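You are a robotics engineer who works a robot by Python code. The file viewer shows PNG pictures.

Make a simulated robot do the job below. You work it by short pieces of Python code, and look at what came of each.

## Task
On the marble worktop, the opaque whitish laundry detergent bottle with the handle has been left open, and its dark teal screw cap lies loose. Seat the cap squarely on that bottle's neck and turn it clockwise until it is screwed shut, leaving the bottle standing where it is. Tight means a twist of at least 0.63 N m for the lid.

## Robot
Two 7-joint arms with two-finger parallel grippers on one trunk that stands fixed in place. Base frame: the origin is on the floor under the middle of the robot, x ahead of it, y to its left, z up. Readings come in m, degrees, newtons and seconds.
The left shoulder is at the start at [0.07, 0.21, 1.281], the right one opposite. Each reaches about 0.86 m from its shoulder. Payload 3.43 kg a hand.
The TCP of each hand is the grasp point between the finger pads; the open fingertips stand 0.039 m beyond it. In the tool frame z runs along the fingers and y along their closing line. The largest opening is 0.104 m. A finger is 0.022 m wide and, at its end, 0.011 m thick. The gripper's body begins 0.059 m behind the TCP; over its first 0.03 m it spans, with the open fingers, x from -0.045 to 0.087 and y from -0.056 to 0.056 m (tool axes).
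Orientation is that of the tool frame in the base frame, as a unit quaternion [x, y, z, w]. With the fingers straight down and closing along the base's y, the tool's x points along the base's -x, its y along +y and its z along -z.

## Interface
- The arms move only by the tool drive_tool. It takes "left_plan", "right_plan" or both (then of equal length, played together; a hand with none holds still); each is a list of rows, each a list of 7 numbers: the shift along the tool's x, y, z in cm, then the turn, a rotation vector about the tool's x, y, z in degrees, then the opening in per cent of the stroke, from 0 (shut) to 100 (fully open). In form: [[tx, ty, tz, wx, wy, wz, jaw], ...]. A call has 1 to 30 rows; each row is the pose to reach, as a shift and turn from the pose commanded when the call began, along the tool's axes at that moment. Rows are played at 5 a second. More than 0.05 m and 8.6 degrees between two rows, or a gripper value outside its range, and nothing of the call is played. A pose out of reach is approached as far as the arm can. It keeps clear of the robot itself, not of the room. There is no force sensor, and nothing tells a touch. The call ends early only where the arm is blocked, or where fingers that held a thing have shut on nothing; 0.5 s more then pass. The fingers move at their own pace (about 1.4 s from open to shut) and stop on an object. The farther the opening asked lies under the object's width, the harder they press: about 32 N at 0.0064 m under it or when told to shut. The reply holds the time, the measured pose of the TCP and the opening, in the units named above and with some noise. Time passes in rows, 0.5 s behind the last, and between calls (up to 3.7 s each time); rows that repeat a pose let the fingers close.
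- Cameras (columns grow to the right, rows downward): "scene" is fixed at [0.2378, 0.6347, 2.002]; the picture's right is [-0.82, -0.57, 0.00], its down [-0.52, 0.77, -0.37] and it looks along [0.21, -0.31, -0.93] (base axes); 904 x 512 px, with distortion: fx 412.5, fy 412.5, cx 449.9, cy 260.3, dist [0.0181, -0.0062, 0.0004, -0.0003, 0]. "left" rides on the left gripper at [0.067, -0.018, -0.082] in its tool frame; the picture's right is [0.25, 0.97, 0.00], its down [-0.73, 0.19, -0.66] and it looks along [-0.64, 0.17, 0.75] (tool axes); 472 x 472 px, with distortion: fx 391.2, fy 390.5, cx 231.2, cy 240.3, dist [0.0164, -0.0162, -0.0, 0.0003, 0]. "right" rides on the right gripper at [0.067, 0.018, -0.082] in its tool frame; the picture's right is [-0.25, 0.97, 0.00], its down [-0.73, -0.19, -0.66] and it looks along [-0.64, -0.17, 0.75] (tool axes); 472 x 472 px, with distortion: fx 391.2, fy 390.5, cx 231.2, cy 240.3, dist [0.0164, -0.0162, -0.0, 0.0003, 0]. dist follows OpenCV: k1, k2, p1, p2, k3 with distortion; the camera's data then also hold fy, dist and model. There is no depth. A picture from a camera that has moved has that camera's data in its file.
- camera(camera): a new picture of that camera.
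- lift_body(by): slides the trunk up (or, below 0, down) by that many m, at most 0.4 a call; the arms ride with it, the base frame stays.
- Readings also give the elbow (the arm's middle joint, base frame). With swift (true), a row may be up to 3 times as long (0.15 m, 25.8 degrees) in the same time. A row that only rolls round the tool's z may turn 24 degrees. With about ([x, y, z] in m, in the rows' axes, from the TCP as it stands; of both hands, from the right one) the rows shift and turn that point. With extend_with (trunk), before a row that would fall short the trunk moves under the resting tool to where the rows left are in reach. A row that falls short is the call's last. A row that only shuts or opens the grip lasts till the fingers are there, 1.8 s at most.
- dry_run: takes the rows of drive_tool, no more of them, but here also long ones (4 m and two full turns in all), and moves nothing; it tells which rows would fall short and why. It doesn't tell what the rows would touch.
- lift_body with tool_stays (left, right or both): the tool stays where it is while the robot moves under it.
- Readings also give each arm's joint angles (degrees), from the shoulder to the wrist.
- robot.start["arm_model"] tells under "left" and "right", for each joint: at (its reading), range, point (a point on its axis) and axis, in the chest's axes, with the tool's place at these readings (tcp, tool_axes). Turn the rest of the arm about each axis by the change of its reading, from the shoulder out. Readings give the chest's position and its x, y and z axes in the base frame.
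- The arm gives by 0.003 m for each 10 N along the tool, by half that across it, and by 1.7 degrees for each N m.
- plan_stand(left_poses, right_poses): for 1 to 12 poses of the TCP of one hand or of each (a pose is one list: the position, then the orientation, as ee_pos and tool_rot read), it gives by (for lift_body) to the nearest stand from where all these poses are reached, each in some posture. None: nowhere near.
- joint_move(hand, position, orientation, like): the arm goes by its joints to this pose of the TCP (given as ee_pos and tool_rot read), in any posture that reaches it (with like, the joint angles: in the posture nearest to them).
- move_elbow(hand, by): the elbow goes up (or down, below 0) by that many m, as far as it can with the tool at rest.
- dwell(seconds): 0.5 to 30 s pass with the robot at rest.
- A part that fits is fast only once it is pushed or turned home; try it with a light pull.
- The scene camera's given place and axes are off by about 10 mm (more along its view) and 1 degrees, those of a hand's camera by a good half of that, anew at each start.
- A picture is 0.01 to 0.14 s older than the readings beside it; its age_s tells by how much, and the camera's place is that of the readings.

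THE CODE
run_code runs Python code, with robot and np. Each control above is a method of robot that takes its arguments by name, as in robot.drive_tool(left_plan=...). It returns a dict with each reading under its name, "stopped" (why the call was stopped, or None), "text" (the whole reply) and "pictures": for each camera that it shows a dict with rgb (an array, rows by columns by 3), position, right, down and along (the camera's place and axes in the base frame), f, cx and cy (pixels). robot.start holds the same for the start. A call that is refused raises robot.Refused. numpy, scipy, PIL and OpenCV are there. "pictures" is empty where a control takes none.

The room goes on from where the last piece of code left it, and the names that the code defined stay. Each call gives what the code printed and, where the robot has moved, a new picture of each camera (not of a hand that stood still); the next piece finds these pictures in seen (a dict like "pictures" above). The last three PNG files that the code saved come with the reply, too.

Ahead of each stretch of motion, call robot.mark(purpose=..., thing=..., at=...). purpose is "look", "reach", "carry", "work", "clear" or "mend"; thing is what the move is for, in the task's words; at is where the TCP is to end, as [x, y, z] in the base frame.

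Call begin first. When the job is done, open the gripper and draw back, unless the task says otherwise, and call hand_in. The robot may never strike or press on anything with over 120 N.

Request:
begin()

```text
The code runs in /workdir/runs/start0.
t: 0.0
left_ee_pos: [0.1605, 0.4786, 1.3938]
left_tool_rot: [0.0, 1.0, -0.002, -0.001]
left_gripper_width: 0.1037
left_joint angles: [155.9, -1.2, 64.4, 106.6, 78.3, 68.3, 139.9]
left_elbow: [0.206, 0.2277, 1.6114]
right_ee_pos: [0.3791, 0.0085, 1.4308]
right_tool_rot: [0.0, 1.0, 0.0, 0.0]
right_gripper_width: 0.1043
right_joint angles: [165.1, -7.6, -125.3, 75.9, -83.9, 82.1, 150.9]
right_elbow: [0.1785, -0.1374, 1.6121]
trunk travel left (down, up): [-0.776, 0.164]
chest position: [0.0031, 0.0023, 1.2812]
chest axes: [[1.0, 0.0, -0.0021], [0.0, 1.0, -0.0015], [0.0021, 0.0015, 1.0]]
at 0 s; pictures: scene, right, left
```

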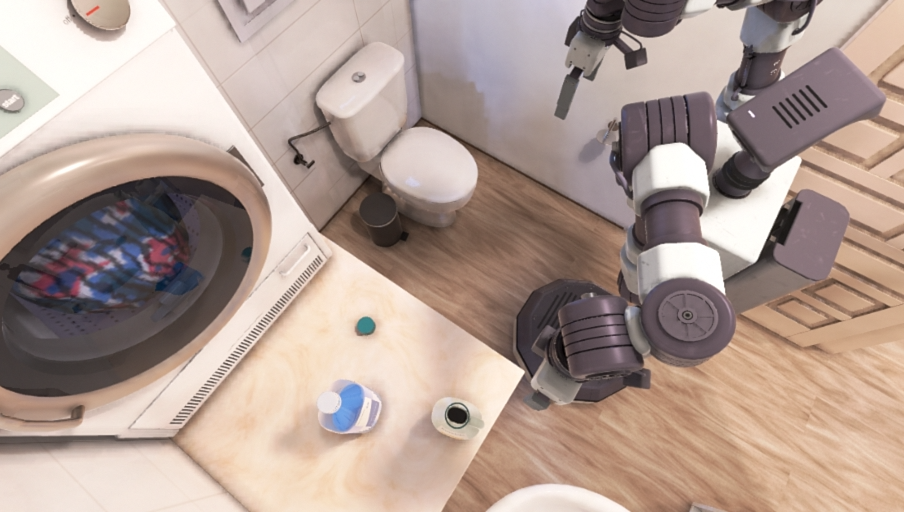

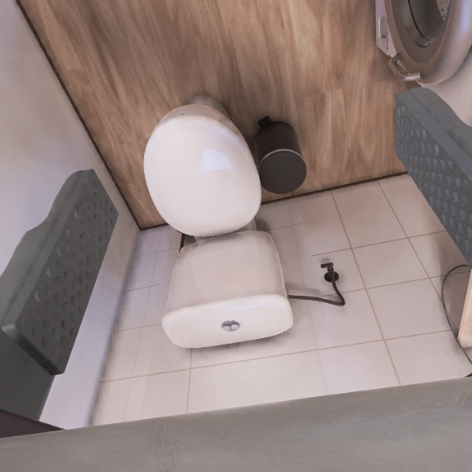

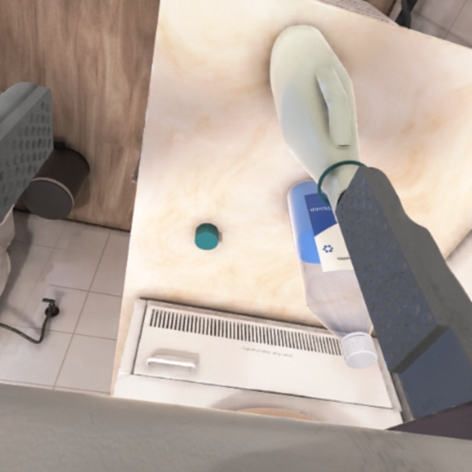

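```python
import cv2, json
from PIL import Image
s=robot.start
print(s.keys())
for k,v in s['pictures'].items():
    print(k,{a:(b if a!='rgb' else b.shape) for a,b in v.items()})
print(s['arm_model'])
P0=s['pictures']
def crop(p,box,sc,name):
    im=Image.fromarray(p['rgb']).crop(box); im=im.resize((int(im.width*sc),int(im.height*sc)),Image.BICUBIC); im.save(name)
crop(P0['scene'],(290,290,530,490),5,'a.png')
crop(P0['left'],(150,0,420,400),3,'b.png')
```

```text
dict_keys(['stopped', 'text', 't', 'left_ee_pos', 'left_tool_rot', 'left_gripper_width', 'left_joint angles', 'left_elbow', 'right_ee_pos', 'right_tool_rot', 'right_gripper_width', 'right_joint angles', 'right_elbow', 'trunk travel left (down, up)', 'chest position', 'chest axes', 'pictures', 'arm_model'])
scene {'position': array([0.2378, 0.6347, 2.002 ]), 'right': array([-0.8247, -0.5656,  0.    ]), 'down': array([-0.5247,  0.765 , -0.3734]), 'along': array([ 0.2112, -0.3079, -0.9277]), 'f': 412.5, 'cx': 449.9, 'cy': 260.3, 'fy': 412.5, 'dist': array([ 0.0181, -0.0062,  0.0004, -0.0003,  0.    ]), 'model': 'radial', 'age_s': 0.072, 'rgb': (512, 904, 3)}
right {'position': array([0.3107, 0.0259, 1.5124]), 'right': array([ 2.539e-01,  9.672e-01, -2.000e-04]), 'down': array([ 0.7294, -0.1914,  0.6568]), 'along': array([ 0.6352, -0.1669, -0.7541]), 'f': 391.2, 'cx': 231.2, 'cy': 240.3, 'fy': 390.5, 'dist': array([ 0.0164, -0.0162, -0.    ,  0.0003,  0.    ]), 'model': 'radial', 'age_s': 0.08, 'rgb': (472, 472, 3)}
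left {'position': array([0.0941, 0.4607, 1.4756]), 'right': array([-2.527e-01,  9.676e-01, -7.000e-04]), 'down': array([0.7306, 0.1913, 0.6555]), 'along': array([ 0.6343,  0.1651, -0.7553]), 'f': 391.2, 'cx': 231.2, 'cy': 240.3, 'fy': 390.5, 'dist': array([ 0.0164, -0.0162, -0.    ,  0.0003,  0.    ]), 'model': 'radial', 'age_s': 0.08, 'rgb': (472, 472, 3)}
{'left': {'at': [155.85, -1.19, 64.45, 106.61, 78.26, 68.31, 139.85], 'range': [[-66.0, 170.0], [-23.0, 147.0], [-147.0, 147.0], [2.0, 144.0], [-84.0, 84.0], [-115.0, 115.0], [-172.0, 172.0]], 'point': [[0.0673, 0.1369, 0.0006], [0.0673, 0.2075, 0.0007], [0.1106, 0.2052, 0.098], [0.2001, 0.227, 0.3309], [0.1, 0.4284, 0.3423], [0.1539, 0.4738, 0.3146], [0.1541, 0.4739, 0.2596]], 'axis': [[0.0, -1.0, -0.0015], [-0.9134, -0.0006, 0.4071], [-0.4071, 0.0221, -0.9131], [-0.8277, -0.4318, 0.3585], [-0.2796, -0.2365, -0.9305], [-0.6448, 0.7644, -0.0005], [-0.0031, -0.002, 1.0]], 'slides': [False, False, False, False, False, False, False], 'tcp': [0.1545, 0.4742, 0.1151], 'tool_axes': [[-1.0, 0.0, -0.0031], [0.0, 1.0, 0.002], [0.0031, 0.002, -1.0]]}, 'right': {'at': [165.08, -7.63, -125.27, 75.94, -83.86, 82.09, 150.89], 'range': [[-66.0, 170.0], [-23.0, 147.0], [-147.0, 147.0], [2.0, 144.0], [-84.0, 84.0], [-115.0, 115.0], [-172.0, 172.0]], 'point': [[0.0673, -0.1408, 0.0002], [0.0673, -0.2115, 0.0001], [0.0942, -0.1975, 0.1022], [0.1732, -0.1403, 0.3328], [0.3053, 0.04, 0.3605], [0.3709, 0.0035, 0.3502], [0.3711, 0.0036, 0.2952]], 'axis': [[0.0, -1.0, -0.0015], [0.9668, 0.0004, -0.2554], [0.2531, 0.1314, 0.9585], [-0.809, 0.5721, 0.1352], [0.1166, -0.0693, 0.9908], [0.4864, 0.8737, 0.0038], [0.0036, 0.0024, -1.0]], 'slides': [False, False, False, False, False, False, False], 'tcp': [0.3716, 0.004, 0.1507], 'tool_axes': [[-1.0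, 0.0, -0.0036], [-0.0001, 1.0, 0.0024], [0.0036, 0.0024, -1.0]]}}
at 0 s; pictures: a.png, b.png
```

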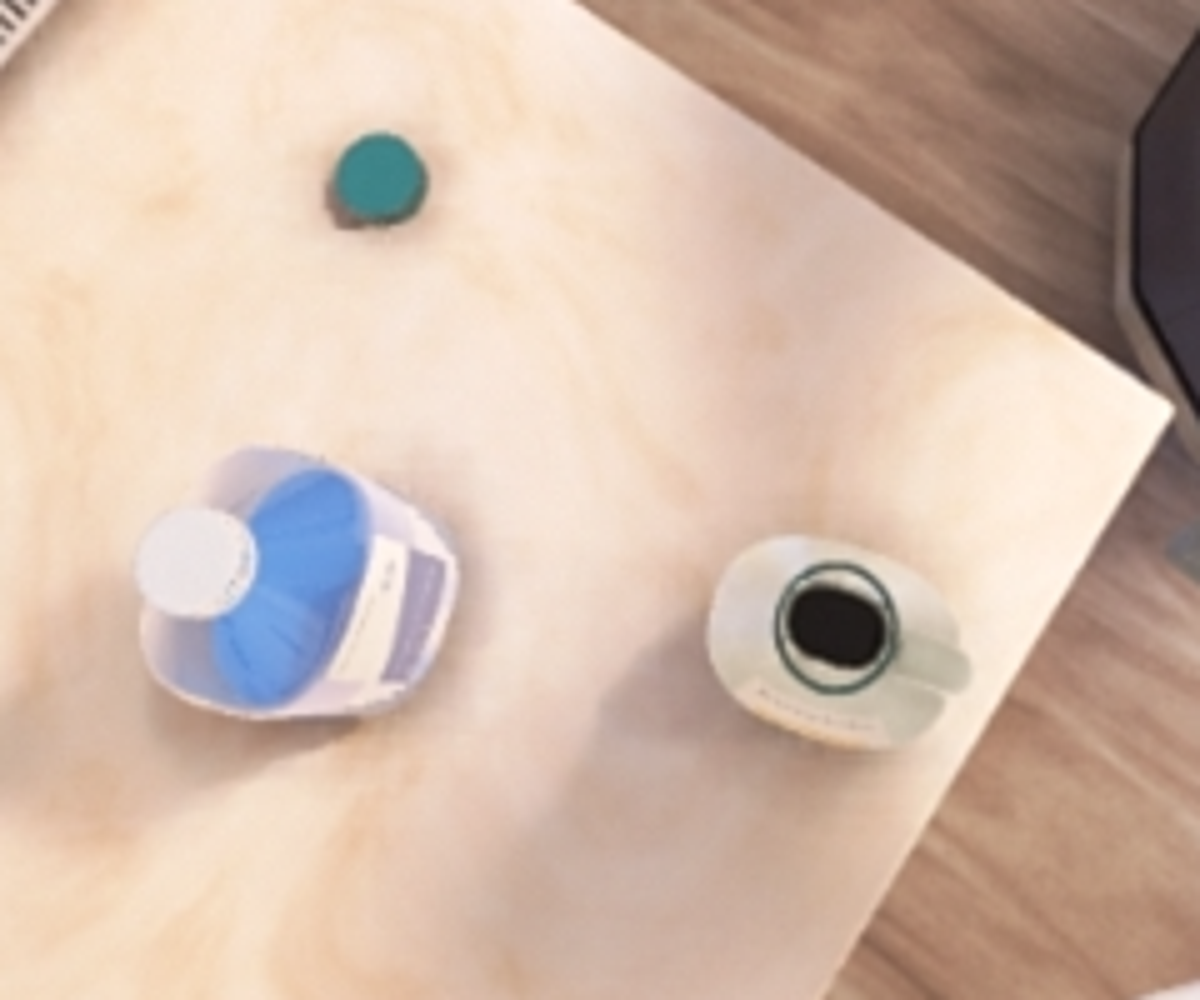

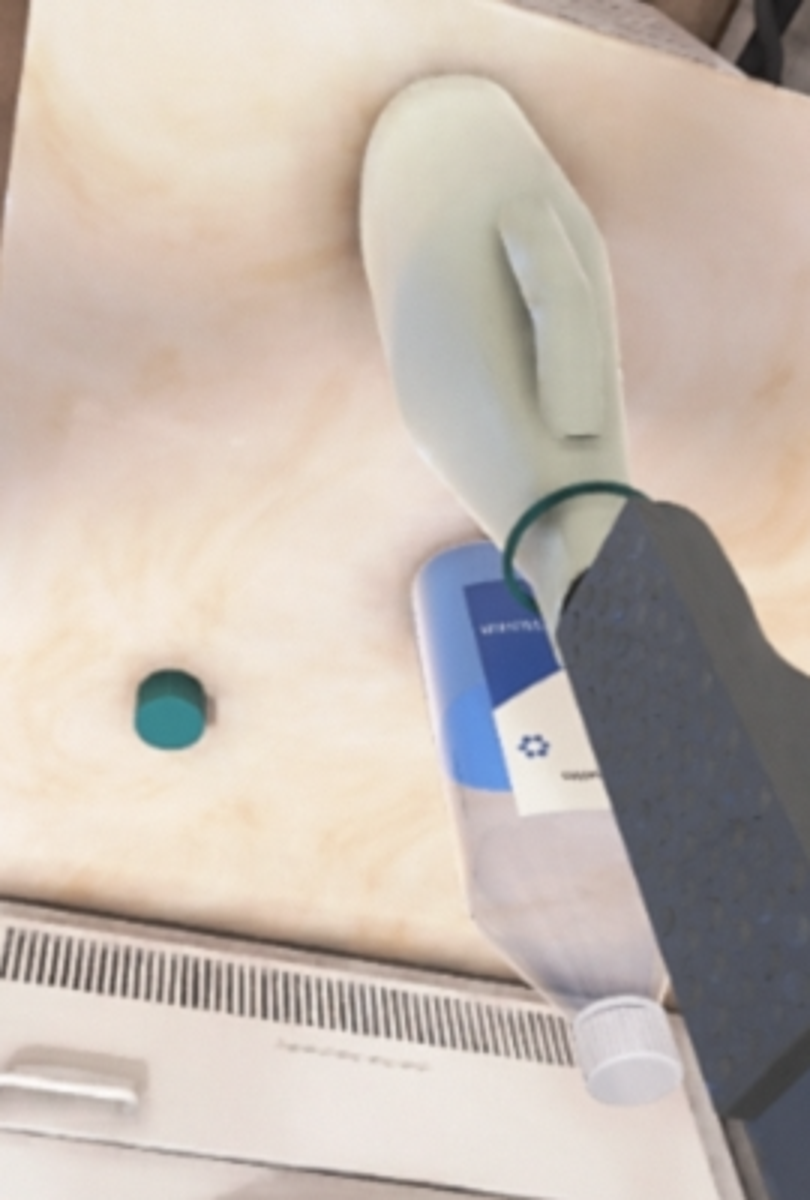

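```python
from scipy.spatial.transform import Rotation as R
def K(p): return np.array([[p['f'],0,p['cx']],[0,p['fy'],p['cy']],[0,0,1.]])
def ray(p,uv):
    n=cv2.undistortPoints(np.array([[uv]],float),K(p),np.array(p['dist'],float))[0,0]
    d=n[0]*p['right']+n[1]*p['down']+p['along']; return np.array(p['position']),d/np.linalg.norm(d)
def proj(p,X):
    X=np.atleast_2d(X)-p['position']; c=np.stack([X@p['right'],X@p['down'],X@p['along']],1)
    return cv2.projectPoints(c,np.zeros(3),np.zeros(3),K(p),np.array(p['dist'],float))[0][:,0]
def tri(*obs):
    A=np.zeros((3,3));b=np.zeros(3);rs=[ray(*o) for o in obs]
    for o,d in rs:
        M=np.eye(3)-np.outer(d,d);A+=M;b+=M@o
    X=np.linalg.solve(A,b)
    return X.round(4),[round(float(np.linalg.norm(np.cross(X-o,d))),4) for o,d in rs]
def onz(p,uv,z):
    o,d=ray(p,uv);return (o+d*(z-o[2])/d[2]).round(4)
S,L=P0['scene'],P0['left']
print('cap top',tri((S,(366,325.5)),(L,(206.7,240.7))))
print('white cap top',tri((S,(329,402.5)),(L,(361,358.5))))
print('corner far',tri((S,(329,257)),(L,(139,299))))
print('ring',tri((S,(457.3,415.3)),(L,(346,185))))
for z in (.85,.9,.95):
    print(z,[onz(S,uv,z) for uv in [(524.5,371),(322,234),(176,438),(443,511)]], [onz(L,uv,z) for uv in [(160,0),(125,280),(317,0),(471,47)]])
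crop(S,(420,380,500,455),12,'a.png')
crop(L,(170,210,240,270),12,'b.png')
```

```text
cap top (array([0.5652, 0.5463, 0.9237]), [0.01, 0.01])
white cap top (array([0.4446, 0.7173, 1.2181]), [0.0081, 0.0081])
corner far (array([0.781 , 0.4451, 0.9093]), [0.0141, 0.0141])
ring (array([0.2422, 0.6062, 1.1921]), [0.0065, 0.0065])
0.85 [array([0.1501, 0.4048, 0.85  ]), array([0.8748, 0.4033, 0.85  ]), array([0.7992, 1.0483, 0.85  ]), array([0.1459, 0.7979, 0.85  ])] [array([0.2197, 0.3916, 0.85  ]), array([0.8001, 0.3899, 0.85  ]), array([0.1652, 0.6008, 0.85  ]), array([0.1637, 0.8441, 0.85  ])]
0.9 [array([0.1539, 0.4147, 0.9   ]), array([0.8471, 0.4133, 0.9   ]), array([0.7748, 1.0304, 0.9   ]), array([0.1499, 0.7908, 0.9   ])] [array([0.2097, 0.3972, 0.9   ]), array([0.7437, 0.3956, 0.9   ]), array([0.1595, 0.5896, 0.9   ]), array([0.1581, 0.8135, 0.9   ])]
0.95 [array([0.1577, 0.4247, 0.95  ]), array([0.8195, 0.4234, 0.95  ]), array([0.7505, 1.0124, 0.95  ]), array([0.1539, 0.7837, 0.95  ])] [array([0.1996, 0.4027, 0.95  ]), array([0.6872, 0.4012, 0.95  ]), array([0.1538, 0.5784, 0.95  ]), array([0.1526, 0.7828, 0.95  ])]
at 0 s; pictures: a.png, b.png
```

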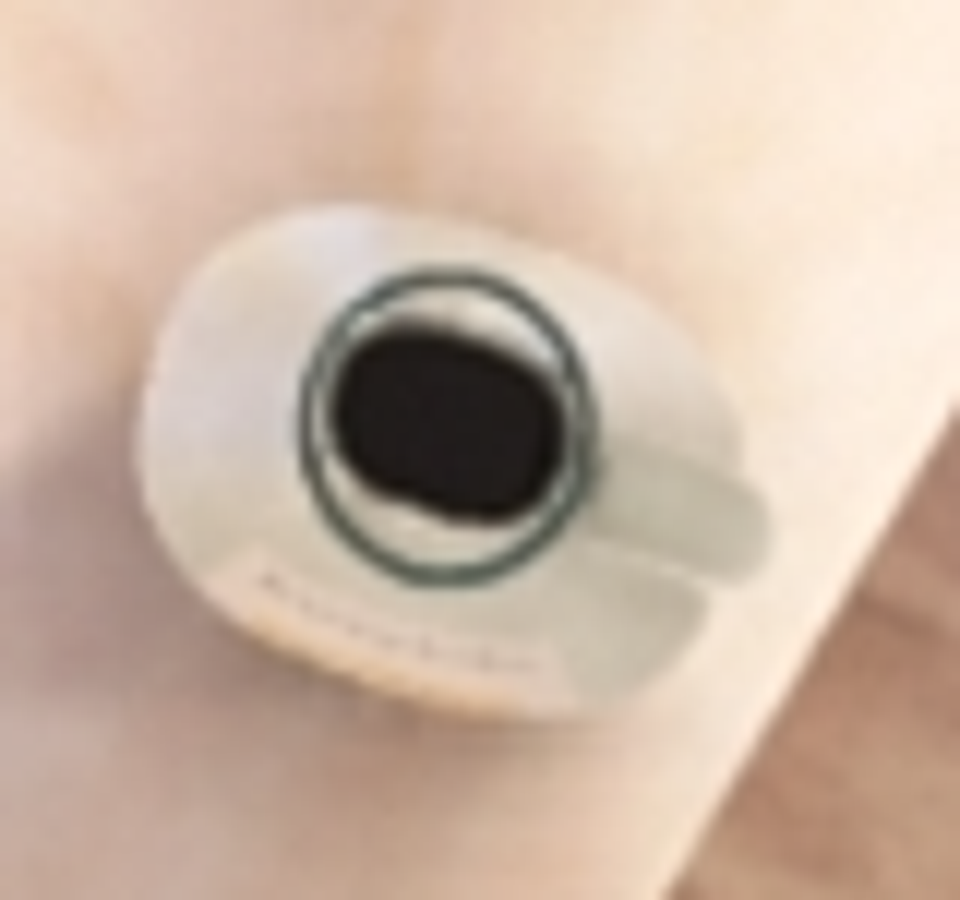

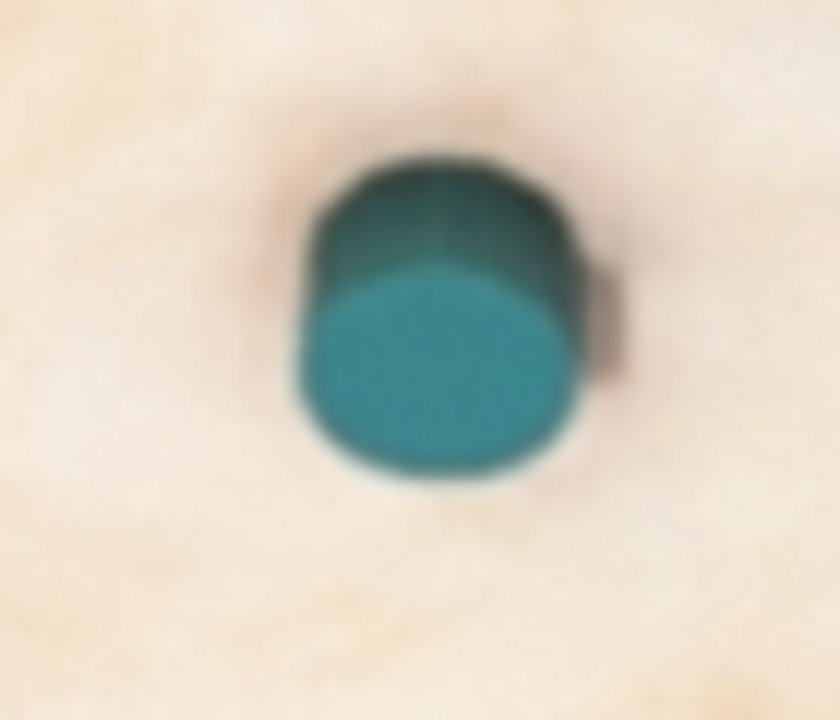

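```python
AM=s['arm_model']
def fk(hand,q,chest=None,axes=None):
    m=AM[hand]; T=np.eye(4); pts=[]
    for i in range(7):
        p=np.array(m['point'][i]);a=np.array(m['axis'][i]);a=a/np.linalg.norm(a)
        pts.append(T[:3,:3]@p+T[:3,3])
        Rm=R.from_rotvec(a*np.radians(q[i]-m['at'][i])).as_matrix()
        Ti=np.eye(4);Ti[:3,:3]=Rm;Ti[:3,3]=p-Rm@p;T=T@Ti
    tcp=T[:3,:3]@np.array(m['tcp'])+T[:3,3]; Rt=T[:3,:3]@np.array(m['tool_axes']).T
    c=np.array(s['chest position'] if chest is None else chest);A=np.array(s['chest axes'] if axes is None else axes).T
    return A@tcp+c,A@Rt,np.array(pts)@A.T+c
print(fk('left',s['left_joint angles']))
def quat(z,y):
    z=np.array(z,float);z/=np.linalg.norm(z);y=np.array(y,float);y-=z*(y@z);y/=np.linalg.norm(y)
    return R.from_matrix(np.stack([np.cross(y,z),y,z],1)).as_quat().tolist()
for pos in ([0.243,0.60,1.13],[0.243,0.57,1.13],[0.243,0.50,1.13],[0.3,0.40,1.13]):
  for z in ([0,1,0],[-.3,1,0]):
    r=robot.plan_stand(right_poses=[pos+quat(z,[1,0,0])]);print(pos,z,r['text'])
Rd=np.diag([-1.,1,-1])
d=Rd.T@(np.array([0.565,0.546,0.935])-s['left_ee_pos'])*100
print(robot.dry_run(left_plan=[[*d,0,0,0,100]])['text'])
print(robot.plan_stand(left_poses=[[0.565,0.546,0.935,0,1,0,0],[0.243,0.606,1.22,0,1,0,0]])['text'])
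```

```text
(array([0.15763993, 0.47665396, 1.39551892]), array([[-1.00000438e+00, -8.82372964e-04,  2.11484284e-03],
       [-8.89449286e-04,  1.00000216e+00,  1.07652692e-03],
       [-2.11579550e-03,  1.07465338e-03, -1.00000732e+00]]), array([[0.07040126, 0.1392009 , 1.28145332],
       [0.07040148, 0.20980105, 1.28144742],
       [0.1138208 , 0.20762841, 1.37869752],
       [0.20358653, 0.22972286, 1.61146835],
       [0.1033679 , 0.43106617, 1.62282775],
       [0.15723647, 0.47643824, 1.59502036],
       [0.15738229, 0.47648745, 1.54001994]]))
[0.243, 0.6, 1.13] [0, 1, 0] by: None
[0.243, 0.6, 1.13] [-0.3, 1, 0] by: None
[0.243, 0.57, 1.13] [0, 1, 0] by: None
[0.243, 0.57, 1.13] [-0.3, 1, 0] by: None
[0.243, 0.5, 1.13] [0, 1, 0] by: None
[0.243, 0.5, 1.13] [-0.3, 1, 0] by: None
[0.3, 0.4, 1.13] [0, 1, 0] by: 0.0
[0.3, 0.4, 1.13] [-0.3, 1, 0] by: 0.0
left hand would fall short: row 1 (row 1: joint 3, 7 at its end (1 is at the shoulder); short by 0.022 m and 0.0 degrees; another posture of the arm reaches the last pose; with extend_with the robot looks for a place from which the rows are in reach)
by: -0.1
at 0 s; pictures: scene
```

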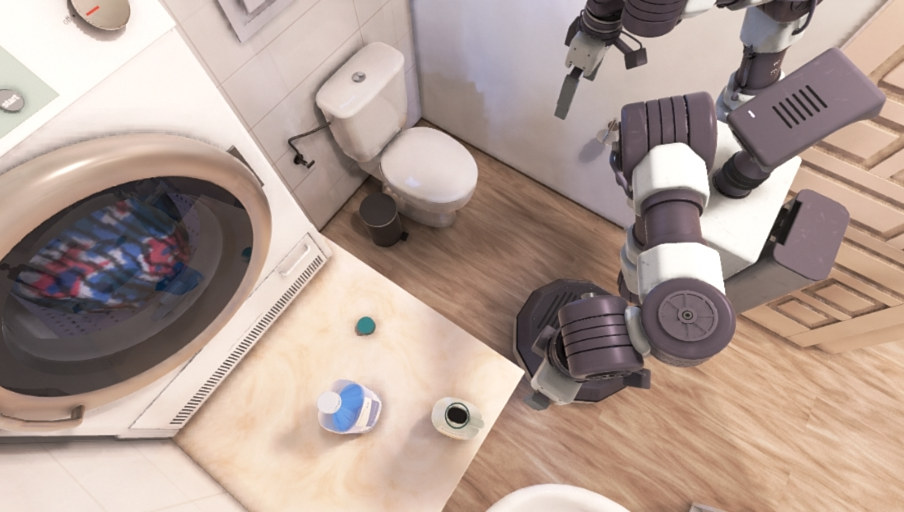

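```python
from scipy.optimize import least_squares
rng=np.random.default_rng(0)
def lim(h): r=np.array(AM[h]['range']);return r[:,0],r[:,1]
lo,hi=lim('right')
best=None
for i in range(10):
    r=least_squares(lambda q:(fk('right',q)[0]-[0.243,0.606,1.3])[:2],rng.uniform(lo,hi),bounds=(lo,hi))
    if best is None or r.cost<best.cost:best=r
print('right nearest',fk('right',best.x)[0].round(3),best.x.round())
def ik(h,pos,zax,q0,dz=0,Rt=None,w=1e-4):
    lo,hi=lim(h);c=np.array(s['chest position'])+[0,0,dz]
    def f(q):
        p,Rm,_=fk(h,q,c)
        e=(Rm[:,2]-zax) if Rt is None else R.from_matrix(Rm@Rt.T).as_rotvec()
        return np.r_[p-pos,0.3*e,w*np.radians(q-q0)]
    r=least_squares(f,np.clip(q0,lo+.1,hi-.1),bounds=(lo,hi),x_scale=50)
    return r.x,np.linalg.norm(f(r.x)[:6]),fk(h,r.x,c)
lo,hi=lim('left')
np.set_printoptions(suppress=True,precision=4,linewidth=170)
for name,pos in (('cap',[0.565,0.546,0.935]),('neck',[0.243,0.606,1.22])):
  for dz in (0,-0.1,-0.2):
    out=[]
    for i in range(14):
        q0=rng.uniform(lo,hi);q0[6]=0
        q,e,(p,Rm,pts)=ik('left',np.array(pos),np.array([0,0,-1.]),q0,dz)
        if e<1e-3: out.append((q[2],q.round(),pts[3].round(3),round(np.degrees(np.arctan2(Rm[1,0],Rm[0,0])))))
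    print(name,dz)
    for o in sorted(out,key=lambda a:a[0]):print('  ',o[1:])
```

```text
right nearest [0.243 0.457 1.545] [147. -23. -90.  73.   0.  -6. 106.]
cap 0
   (array([  93.,   39., -147.,   37.,  -51.,   43.,   -0.]), array([0.358, 0.42 , 1.272]), 77)
   (array([  93.,   39., -146.,   37.,  -52.,   43.,   -0.]), array([0.359, 0.419, 1.271]), 78)
   (array([ 67.,  25.,  16.,  18.,  65., -84.,   0.]), array([0.375, 0.367, 1.183]), -86)
   (array([  48.,   27.,   19.,   51.,   11., -104.,   -0.]), array([0.321, 0.378, 1.092]), -137)
   (array([ 74.,  26.,  26.,   6.,  66., -70.,   0.]), array([0.379, 0.378, 1.221]), -84)
   (array([ 54.,  32.,  30.,  36., -53., -99.,   0.]), array([0.323, 0.41 , 1.13 ]), 169)
   (array([  50.,   28.,   30.,   47.,  -32., -103.,   -0.]), array([0.321, 0.39 , 1.103]), -172)
   (array([ 89.,  31., 140.,  27.,  61.,  42.,   0.]), array([0.363, 0.411, 1.252]), -20)
   (array([ 85.,  34., 142.,  18.,  65.,  44.,   0.]), array([0.352, 0.424, 1.235]), -26)
   (array([ 95.,  29., 147.,  41.,  45.,  44.,   0.]), array([0.373, 0.398, 1.281]), -3)
cap -0.1
   (array([ 105.,   39., -147.,   38.,  -67.,   44.,   -0.]), array([0.354, 0.42 , 1.231]), 87)
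   (array([ 105.,   39., -146.,   37.,  -67.,   44.,   -0.]), array([0.355, 0.419, 1.23 ]), 88)
   (array([ 102.,   38., -142.,   32.,  -72.,   42.,   -0.]), array([0.36 , 0.414, 1.221]), 93)
   (array([-63., 147.,  -8.,  59., -11.,  53.,  -0.]), array([0.348, 0.407, 1.287]), 42)
   (array([-66., 143.,   9.,  54., -38.,  51.,  -0.]), array([0.344, 0.42 , 1.271]), 62)
   (array([-66., 143.,   9.,  54., -38.,  51.,  -0.]), array([0.344, 0.42 , 1.271]), 62)
   (array([-66., 143.,   9.,  54., -38.,  51.,  -0.]), array([0.344, 0.42 , 1.271]), 62)
   (array([ 85.,  27.,  11.,   3.,  78., -81.,  -0.]), array([0.386, 0.376, 1.184]), -75)
   (array([  70.,   35.,   37.,   24.,  -77., -115.,    0.]), array([0.343, 0.428, 1.109]), 148)
   (array([ 99.,  31., 129.,  26.,  76.,  43.,   0.]), array([0.361, 0.414, 1.21 ]), -30)
   (array([101.,  30., 129.,  31.,  73.,  42.,   0.]), array([0.366, 0.406, 1.219]), -26)
   (array([112.,  27., 147.,  54.,  35.,  51.,   0.]), array([0.366, 0.387, 1.273]), 8)
cap -0.2
   (array([-57., 147.,   4.,  50., -46.,  61.,  -0.]), array([0.337, 0.402, 1.219]), 69)
   (array([-57., 147.,   4.,  50., -46.,  61.,  -0.]), array([0.337, 0.402, 1.219]), 69)
   (array([-57., 147.,   4.,  50., -46.,  61.,  -0.]), array([0.337, 0.402, 1.219]), 69)
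   (array([115.,  31., 137.,  35.,  69.,  61.,   0.]), array([0.348, 0.408, 1.185]), -21)
   (array([118.,  28., 138.,  44.,  57.,  60.,   0.]), array([0.349, 0.394, 1.205]), -10)
   (array([124.,  27., 147.,  55.,  32.,  62.,   0.]), array([0.342, 0.384, 1.232]), 11)
neck 0
   (array([ 19., 127., -25.,  96., -84.,  35.,  -0.]), array([0.031, 0.501, 1.484]), 96)
   (array([133.,  22.,  79.,  97.,  76.,  38.,  -0.]), array([0.297, 0.372, 1.504]), 39)
   (array([136.,  22.,  82.,  98.,  70.,  40.,   0.]), array([0.287, 0.368, 1.516]), 40)
   (array([141.,  21.,  86., 100.,  62.,  43.,  -0.]), array([0.271, 0.363, 1.533]), 43)
neck -0.1
   (array([  5., 147., -33.,  86., -72.,  58.,  -0.]), array([0.073, 0.418, 1.471]), 104)
   (array([  5., 147., -33.,  86., -72.,  58.,   0.]), array([0.072, 0.419, 1.47 ]), 105)
   (array([  5., 146., -32.,  85., -74.,  57.,   0.]), array([0.072, 0.421, 1.468]), 105)
   (array([  6., 142., -26.,  83., -84.,  53.,  -0.]), array([0.068, 0.438, 1.455]), 110)
   (array([  6., 142., -26.,  83., -84.,  53.,  -0.]), array([0.068, 0.438, 1.455]), 110)
   (array([147.,  21.,  77.,  83.,  84.,  53.,  -0.]), array([0.24 , 0.364, 1.455]), 23)
   (array([155.,  18.,  88.,  88.,  61.,  61.,  -0.]), array([0.207, 0.346, 1.481]), 34)
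neck -0.2
   (array([ -1., 147., -61.,  59.,  84., 105., -38.]), array([0.088, 0.425, 1.365]), -57)
   (array([  3., 143., -51.,  59.,  84., 115., -41.]), array([0.074, 0.443, 1.351]), -68)
   (array([156.,  22., 115.,  59., -84., 103.,   0.]), array([0.21 , 0.369, 1.368]), 150)
   (array([156.,  22., 115.,  59., -84., 103.,   0.]), array([0.21 , 0.369, 1.368]), 150)
at 0 s; pictures: none, as the robot has not moved
```

```python
def snap(cam,n=4):
    rs=[robot.camera(camera=cam) for _ in range(n)]
    p=dict(rs[0]['pictures'][cam])
    p['rgb']=np.mean([r['pictures'][cam]['rgb'] for r in rs],0).round().astype(np.uint8)
    for k in ('position','right','down','along'): p[k]=np.mean([r['pictures'][cam][k] for r in rs],0)
    p['rs']=rs
    return p
L0=snap('left',6);S0=snap('scene',6)
print(L0['rs'][0]['text'])
for r in L0['rs']: print(r['pictures']['left']['position'],r['pictures']['left']['right'],r['pictures']['left']['along'])
def Ryaw(yaw): # fingers down, tool x at that yaw
    return R.from_euler('z',yaw-180,degrees=True).as_matrix()@Rd
cmd={'p':np.array(s['left_ee_pos']),'R':R.from_quat(s['left_tool_rot']).as_matrix()}
def rows_for(poses):
    return [[*map(float,cmd['R'].T@(np.array(p)-cmd['p'])*100),*map(float,R.from_matrix(cmd['R'].T@Rm).as_rotvec(degrees=True)),float(j)] for p,Rm,j in poses]
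from scipy.interpolate import PchipInterpolator
def path(way,n,ease=True):
    W=np.array(way,float) # x,y,z,yaw,jaw
    d=np.r_[0,np.cumsum(np.maximum(np.linalg.norm(np.diff(W[:,:3],axis=0),axis=1),abs(np.diff(W[:,3]))/172)+1e-6)]
    u=np.arange(1,n+1)/n
    if ease:u=0.5*u+0.5*(3*u*u-2*u**3)
    return [(w[:3],Ryaw(w[3]),np.clip(w[4],0,100)) for w in PchipInterpolator(d/d[-1],W)(u)]
way=[[*cmd['p'],180,100],[0.26,0.50,1.36,172,100],[0.48,0.515,1.19,145,100],[0.555,0.54,1.03,135,85]]
pp=path(way,20)
print(robot.dry_run(left_plan=rows_for(pp+[([0.565,0.546,0.98],Ryaw(135),80),([0.565,0.546,0.93],Ryaw(135),80),([0.575,0.556,0.92],Ryaw(135),80)]))['text'])
crop(L0,(0,0,472,472),2,'a.png')
```

```text
taken
[0.0941 0.4607 1.4756] [-0.2527  0.9676 -0.0007] [ 0.6343  0.1651 -0.7553]
[0.0941 0.4607 1.4756] [-0.2527  0.9676 -0.0007] [ 0.6343  0.1651 -0.7553]
[0.0941 0.4607 1.4756] [-0.2527  0.9676 -0.0007] [ 0.6343  0.1651 -0.7553]
[0.0941 0.4607 1.4756] [-0.2527  0.9676 -0.0007] [ 0.6343  0.1651 -0.7553]
[0.0941 0.4607 1.4756] [-0.2527  0.9676 -0.0007] [ 0.6343  0.1651 -0.7553]
[0.0941 0.4607 1.4756] [-0.2527  0.9676 -0.0007] [ 0.6343  0.1651 -0.7553]
left hand would fall short: row 23 (row 23: joint 3 at its end (1 is at the shoulder); short by 0.01 m and 0.0 degrees; another posture of the arm reaches the last pose; with extend_with the robot looks for a place from which the rows are in reach)
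at 0 s; pictures: scene, a.png
```

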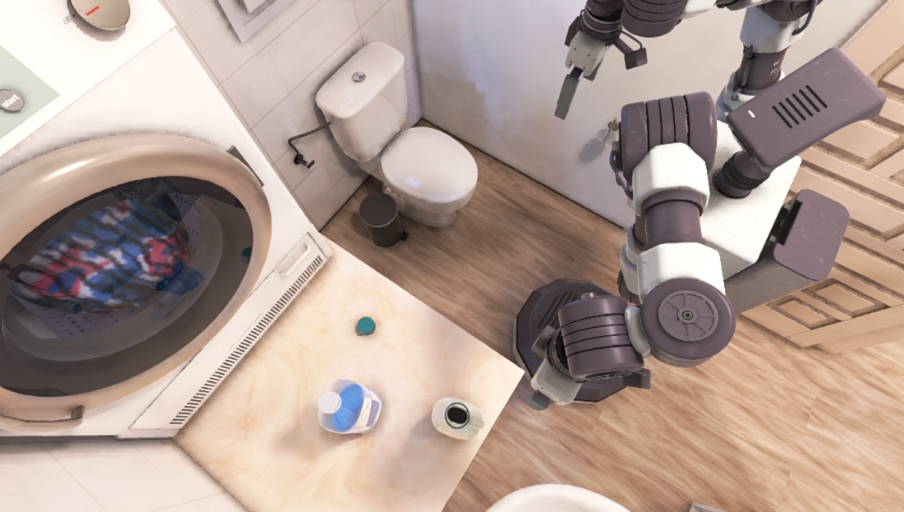

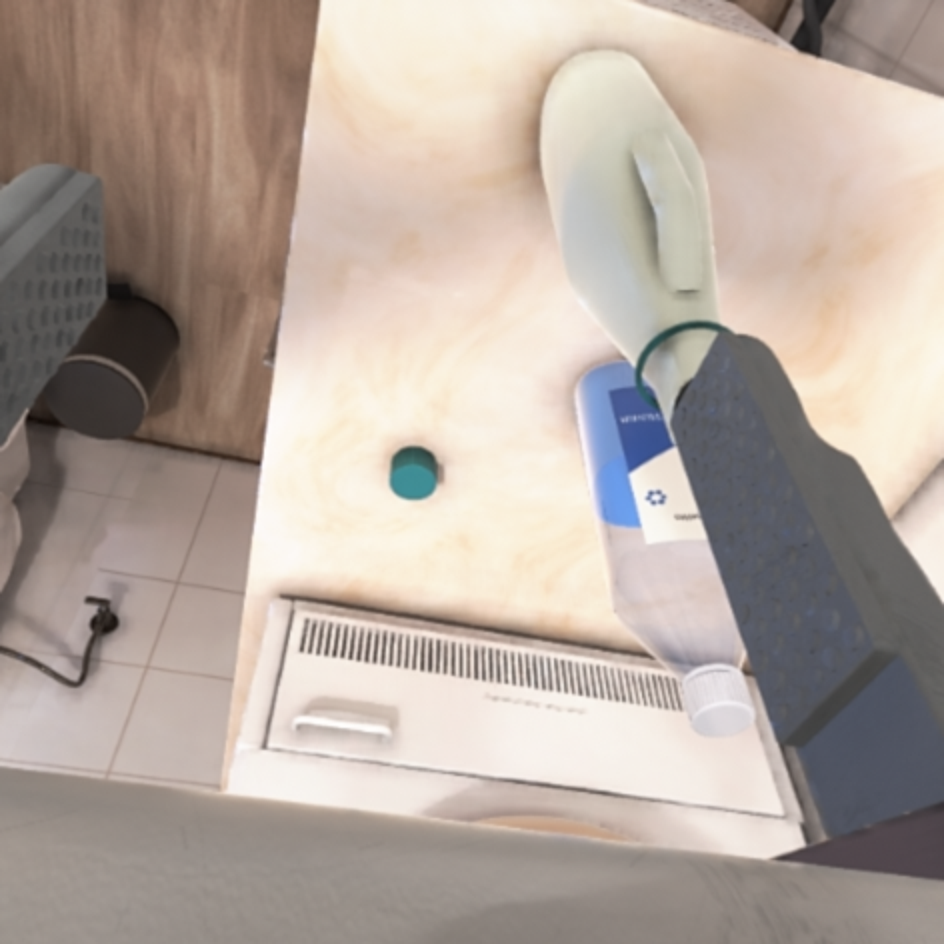

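```python
for dz in (-0.04,-0.06,-0.08):
  for pos,q0 in (([0.575,0.556,0.92],[100,30,135,35,60,45,0]),([0.565,0.546,0.935],[100,30,135,35,60,45,0]),([0.243,0.606,1.23],[145,20,85,90,65,50,0]),([0.243,0.606,1.31],[145,20,85,90,65,50,0])):
    q,e,(p,Rm,pts)=ik('left',np.array(pos),np.array([0,0,-1.]),np.array(q0,float),dz)
    print(dz,pos,q.round(),round(e,4),pts[3].round(3),round(np.degrees(np.arctan2(Rm[1,0],Rm[0,0]))))
cp=np.array([0.067,-0.018,-0.082])
Rt0=R.from_quat(s['left_tool_rot']).as_matrix()
Rc=Rt0.T@np.stack([L0['right'],L0['down'],L0['along']],1);cp=Rt0.T@(L0['position']-s['left_ee_pos']);print(Rc,cp)
def vcam(p,Rm):
    c=dict(L0);M=Rm@Rc;c.update(position=np.array(p)+Rm@cp,right=M[:,0],down=M[:,1],along=M[:,2]);return c
for p,y in (([0.22,0.49,1.33],180),([0.24,0.50,1.33],180),([0.25,0.51,1.33],175),([0.24,0.52,1.34],185),([0.48,0.515,1.17],145),([0.555,0.54,1.02],135)):
    print(p,y,proj(vcam(p,Ryaw(y)),[[0.243,0.606,1.2],[0.565,0.546,0.92]]).round().tolist())
```

```text
-0.04 [0.575, 0.556, 0.92] [ 92.  33. 147.  28.  55.  50.  48.] 0.0019 [0.36  0.417 1.228] 35
-0.04 [0.565, 0.546, 0.935] [ 96.  29. 136.  36.  61.  41.   0.] 0.0 [0.372 0.399 1.253] -16
-0.04 [0.243, 0.606, 1.23] [146.  19.  84.  94.  66.  50.   0.] 0.0 [0.249 0.355 1.514] 38
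-0.04 [0.243, 0.606, 1.31] [158.  19.  87.  81.  71.  65.  -0.] 0.0 [0.193 0.354 1.544] 24
-0.06 [0.575, 0.556, 0.92] [ 96.  33. 147.  30.  54.  52.   0.] 0.0 [0.361 0.416 1.224] -12
-0.06 [0.565, 0.546, 0.935] [ 99.  28. 134.  39.  62.  42.   0.] 0.0 [0.373 0.396 1.249] -16
-0.06 [0.243, 0.606, 1.23] [148.  19.  84.  91.  67.  53.  -0.] 0.0 [0.238 0.352 1.502] 35
-0.06 [0.243, 0.606, 1.31] [162.  19.  91.  77.  71.  71.   0.] 0.0 [0.172 0.357 1.53 ] 20
-0.08 [0.575, 0.556, 0.92] [ 98.  32. 145.  32.  56.  52.   0.] 0.0 [0.362 0.415 1.219] -13
-0.08 [0.565, 0.546, 0.935] [102.  28. 133.  40.  63.  43.  -0.] 0.0 [0.372 0.395 1.243] -16
-0.08 [0.243, 0.606, 1.23] [151.  19.  84.  88.  69.  57.   0.] 0.0 [0.225 0.352 1.489] 31
-0.08 [0.243, 0.606, 1.31] [166.  20.  96.  74.  67.  78.   0.] 0.0 [0.149 0.359 1.515] 18
[[ 0.2527 -0.7293 -0.6358]
 [ 0.9676  0.1887  0.1681]
 [-0.0027 -0.6577  0.7534]] [ 0.0666 -0.0182 -0.0816]
[0.22, 0.49, 1.33] 180 [[406.0, 161.0], [211.0, 235.0]]
[0.24, 0.5, 1.33] 180 [[410.0, 127.0], [208.0, 224.0]]
[0.25, 0.51, 1.33] 175 [[410.0, 91.0], [220.0, 220.0]]
[0.24, 0.52, 1.34] 185 [[366.0, 123.0], [178.0, 215.0]]
[0.48, 0.515, 1.17] 145 [[219.0, 862.0], [299.0, 109.0]]
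[0.555, 0.54, 1.02] 135 [[403.0, 431.0], [253.0, 107.0]]
at 0 s; pictures: none, as the robot has not moved
```

```python
robot.mark(purpose='reach',thing='dark teal screw cap',at=[0.565,0.546,0.935])
r=robot.lift_body(by=-0.06);print(r['text'])
cmd['p']=cmd['p']+[0,0,-0.06]
L1=snap('left');L1['r']=r;L0['r']=s
log=[]
def go(poses,**kw):
    r=robot.drive_tool(left_plan=rows_for(poses),**kw)
    cmd['p']=np.array(poses[-1][0],float);cmd['R']=poses[-1][1]
    Rm=R.from_quat(r['left_tool_rot']).as_matrix()
    print('stopped',r['stopped'],'t',r['t'],'pos',r['left_ee_pos'],'err mm',((r['left_ee_pos']-cmd['p'])*1000).round(1),'rot err',R.from_matrix(Rm@cmd['R'].T).as_rotvec(degrees=True).round(2),'w',r['left_gripper_width'],'q',r['left_joint angles'],'elbow',r['left_elbow'],'chest',r['chest position'])
    log.append((dict(cmd),r));return r
r=go(path([[*cmd['p'],180,100],[0.245,0.512,1.33,178,100]],4))
L2=snap('left');L2['r']=r
crop(L2,(280,0,472,200),5,'a.png');crop(L1,(0,0,472,472),2,'b.png')
```

```text
t: 1.4
left_ee_pos: [0.1591, 0.4786, 1.3344]
left_tool_rot: [0.0, 1.0, -0.002, -0.001]
left_gripper_width: 0.1037
left_joint angles: [156.0, -1.3, 64.7, 106.4, 78.3, 68.5, 140.2]
left_elbow: [0.2023, 0.2285, 1.5537]
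right_ee_pos: [0.3758, 0.0083, 1.3713]
right_tool_rot: [0.0, 1.0, -0.001, 0.0]
right_gripper_width: 0.1043
right_joint angles: [165.2, -7.8, -125.8, 75.9, -83.6, 82.4, 150.7]
right_elbow: [0.1779, -0.1357, 1.5519]
trunk travel left (down, up): [-0.716, 0.224]
chest position: [0.0007, 0.0025, 1.2204]
chest axes: [[1.0, 0.0001, -0.0012], [-0.0001, 1.0, -0.0019], [0.0012, 0.0019, 1.0]]
stopped None t 3.4 pos [0.2435, 0.5125, 1.3285] err mm [-1.5  0.5 -1.5] rot err [ 0.11 -0.23  0.05] w 0.1037 q [160.5, 2.8, 87.1, 95.5, 70.3, 68.8, 154.0] elbow [0.1871, 0.2594, 1.5539] chest [0.0021, 0.0025, 1.2201]
at 3 s; pictures: scene, right, left, a.png, b.png
```

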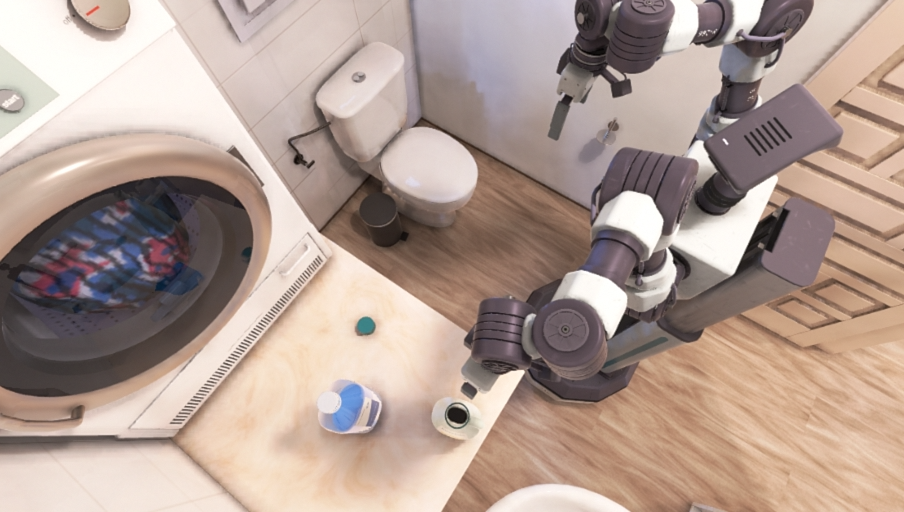

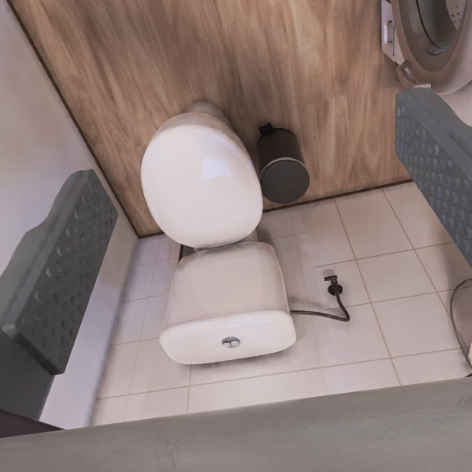

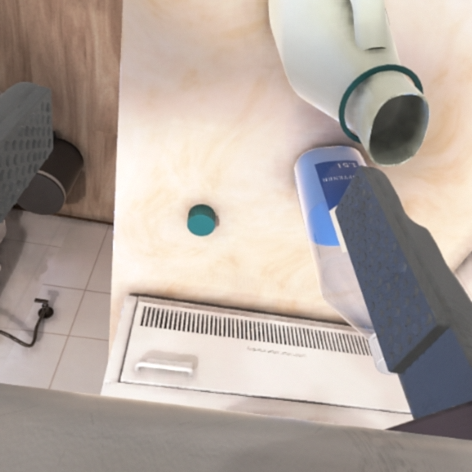

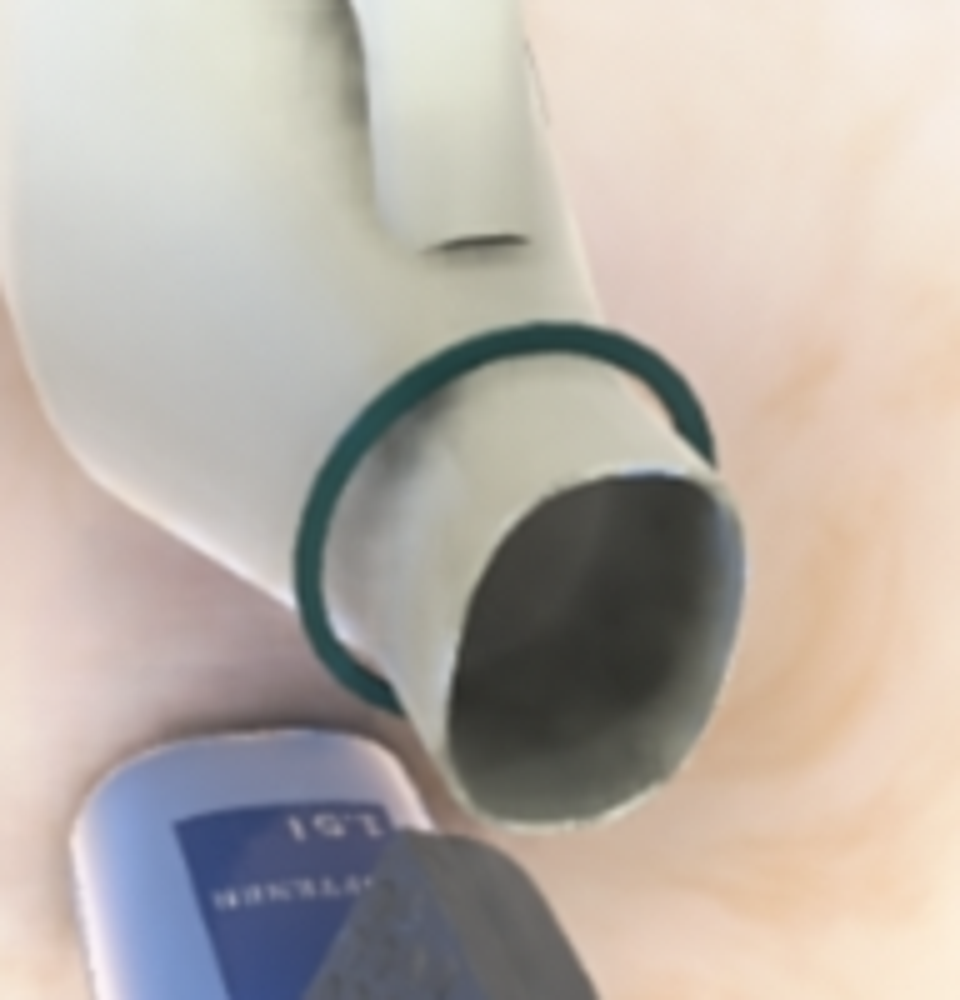

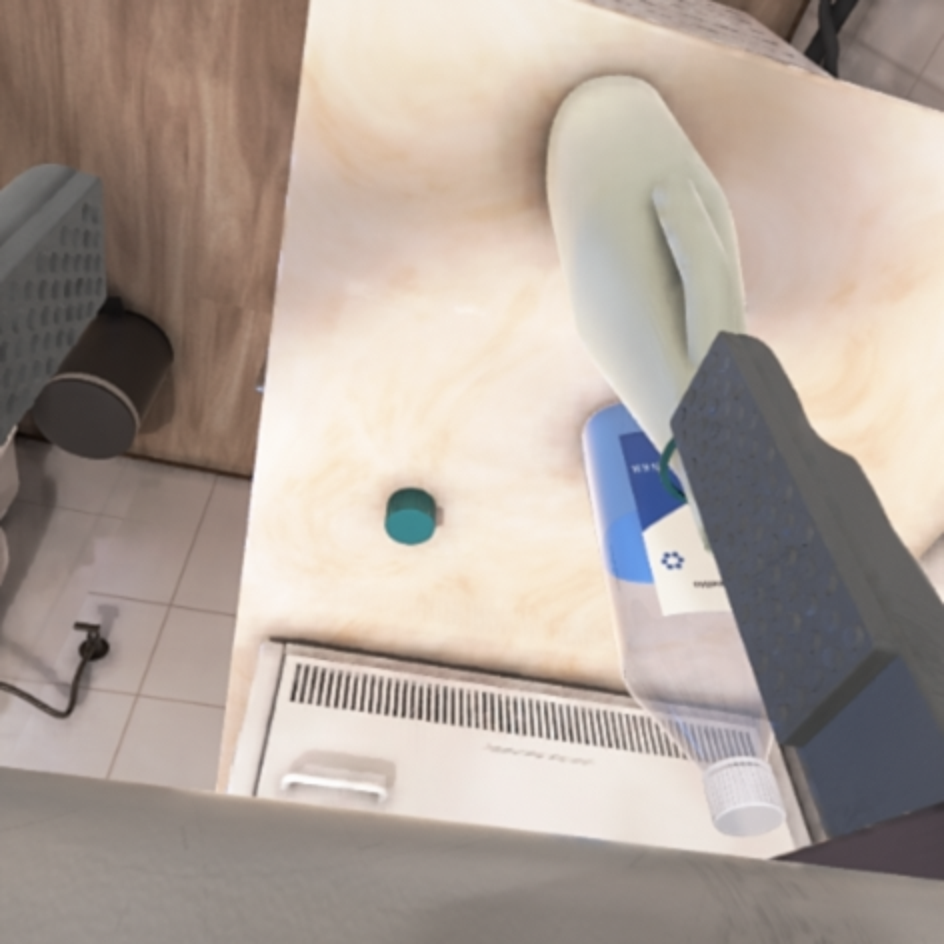

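```python
print('cap',tri((L0,(206.3,240.4)),(L1,(204.8,262.5)),(L2,(201,225))))
print('cap',tri((S0,(365.8,325.2)),(L0,(206.3,240.4)),(L1,(204.8,262.5)),(L2,(201,225))))
print('neck top',tri((S0,(457,415)),(L2,(398.5,129.5))))
print('ring',tri((S0,(457,415)),(L2,(381,104))))
print('handle end',tri((L0,(343.3,145)),(L2,(376,47.6))))
pp=path([[*cmd['p'],178,100],[0.36,0.505,1.30,160,100],[0.49,0.515,1.16,140,100],[0.545,0.528,1.03,135,100]],13)
print(robot.dry_run(left_plan=rows_for(pp+[([0.565,0.546,0.98],Ryaw(135),80),([0.565,0.546,0.93],Ryaw(135),80),([0.575,0.556,0.92],Ryaw(135),80)]))['text'])
print(np.linalg.norm(np.diff([cmd['p']]+[p[0] for p in pp],axis=0),axis=1))
```

```text
cap (array([0.5874, 0.5402, 0.9041]), [0.0012, 0.0007, 0.001])
cap (array([0.5676, 0.542 , 0.9241]), [0.0143, 0.0059, 0.005, 0.0038])
neck top (array([0.2425, 0.6089, 1.2152]), [0.0049, 0.0049])
ring (array([0.2421, 0.6082, 1.1832]), [0.0044, 0.0044])
handle end (array([0.219, 0.59 , 1.178]), [0.0007, 0.0007])
every row is in reach
[0.0228 0.0293 0.0337 0.0352 0.0382 0.0437 0.0463 0.0447 0.0399 0.0374 0.0339 0.0287 0.0219]
at 3 s; pictures: scene
```

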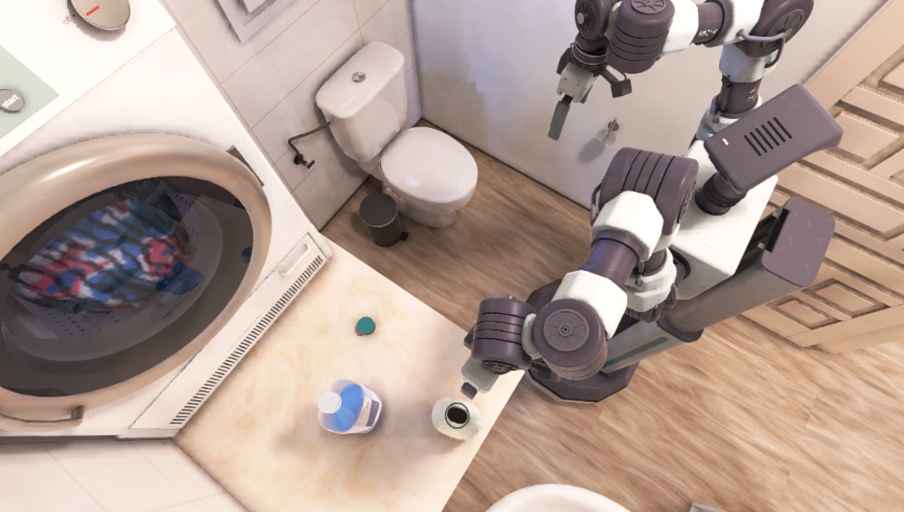

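```python
robot.mark(purpose='reach',thing='dark teal screw cap',at=[0.575,0.54,0.93])
pp=path([[*cmd['p'],178,100],[0.36,0.505,1.30,160,100],[0.495,0.515,1.16,140,95],[0.555,0.535,1.02,135,85]],14)
r=go(pp)
L3=snap('left');L3['r']=r
crop(L3,(0,0,472,472),2,'a.png')
```

```text
stopped None t 6.7 pos [0.5538, 0.5354, 1.022] err mm [-1.2  0.4  2. ] rot err [ 0.32 -0.13  0.44] w 0.0901 q [115.4, 21.3, 130.0, 58.0, 56.4, 45.0, 140.5] elbow [0.3696, 0.3625, 1.3409] chest [0.0034, 0.0027, 1.2207]
at 7 s; pictures: scene, left, a.png
```

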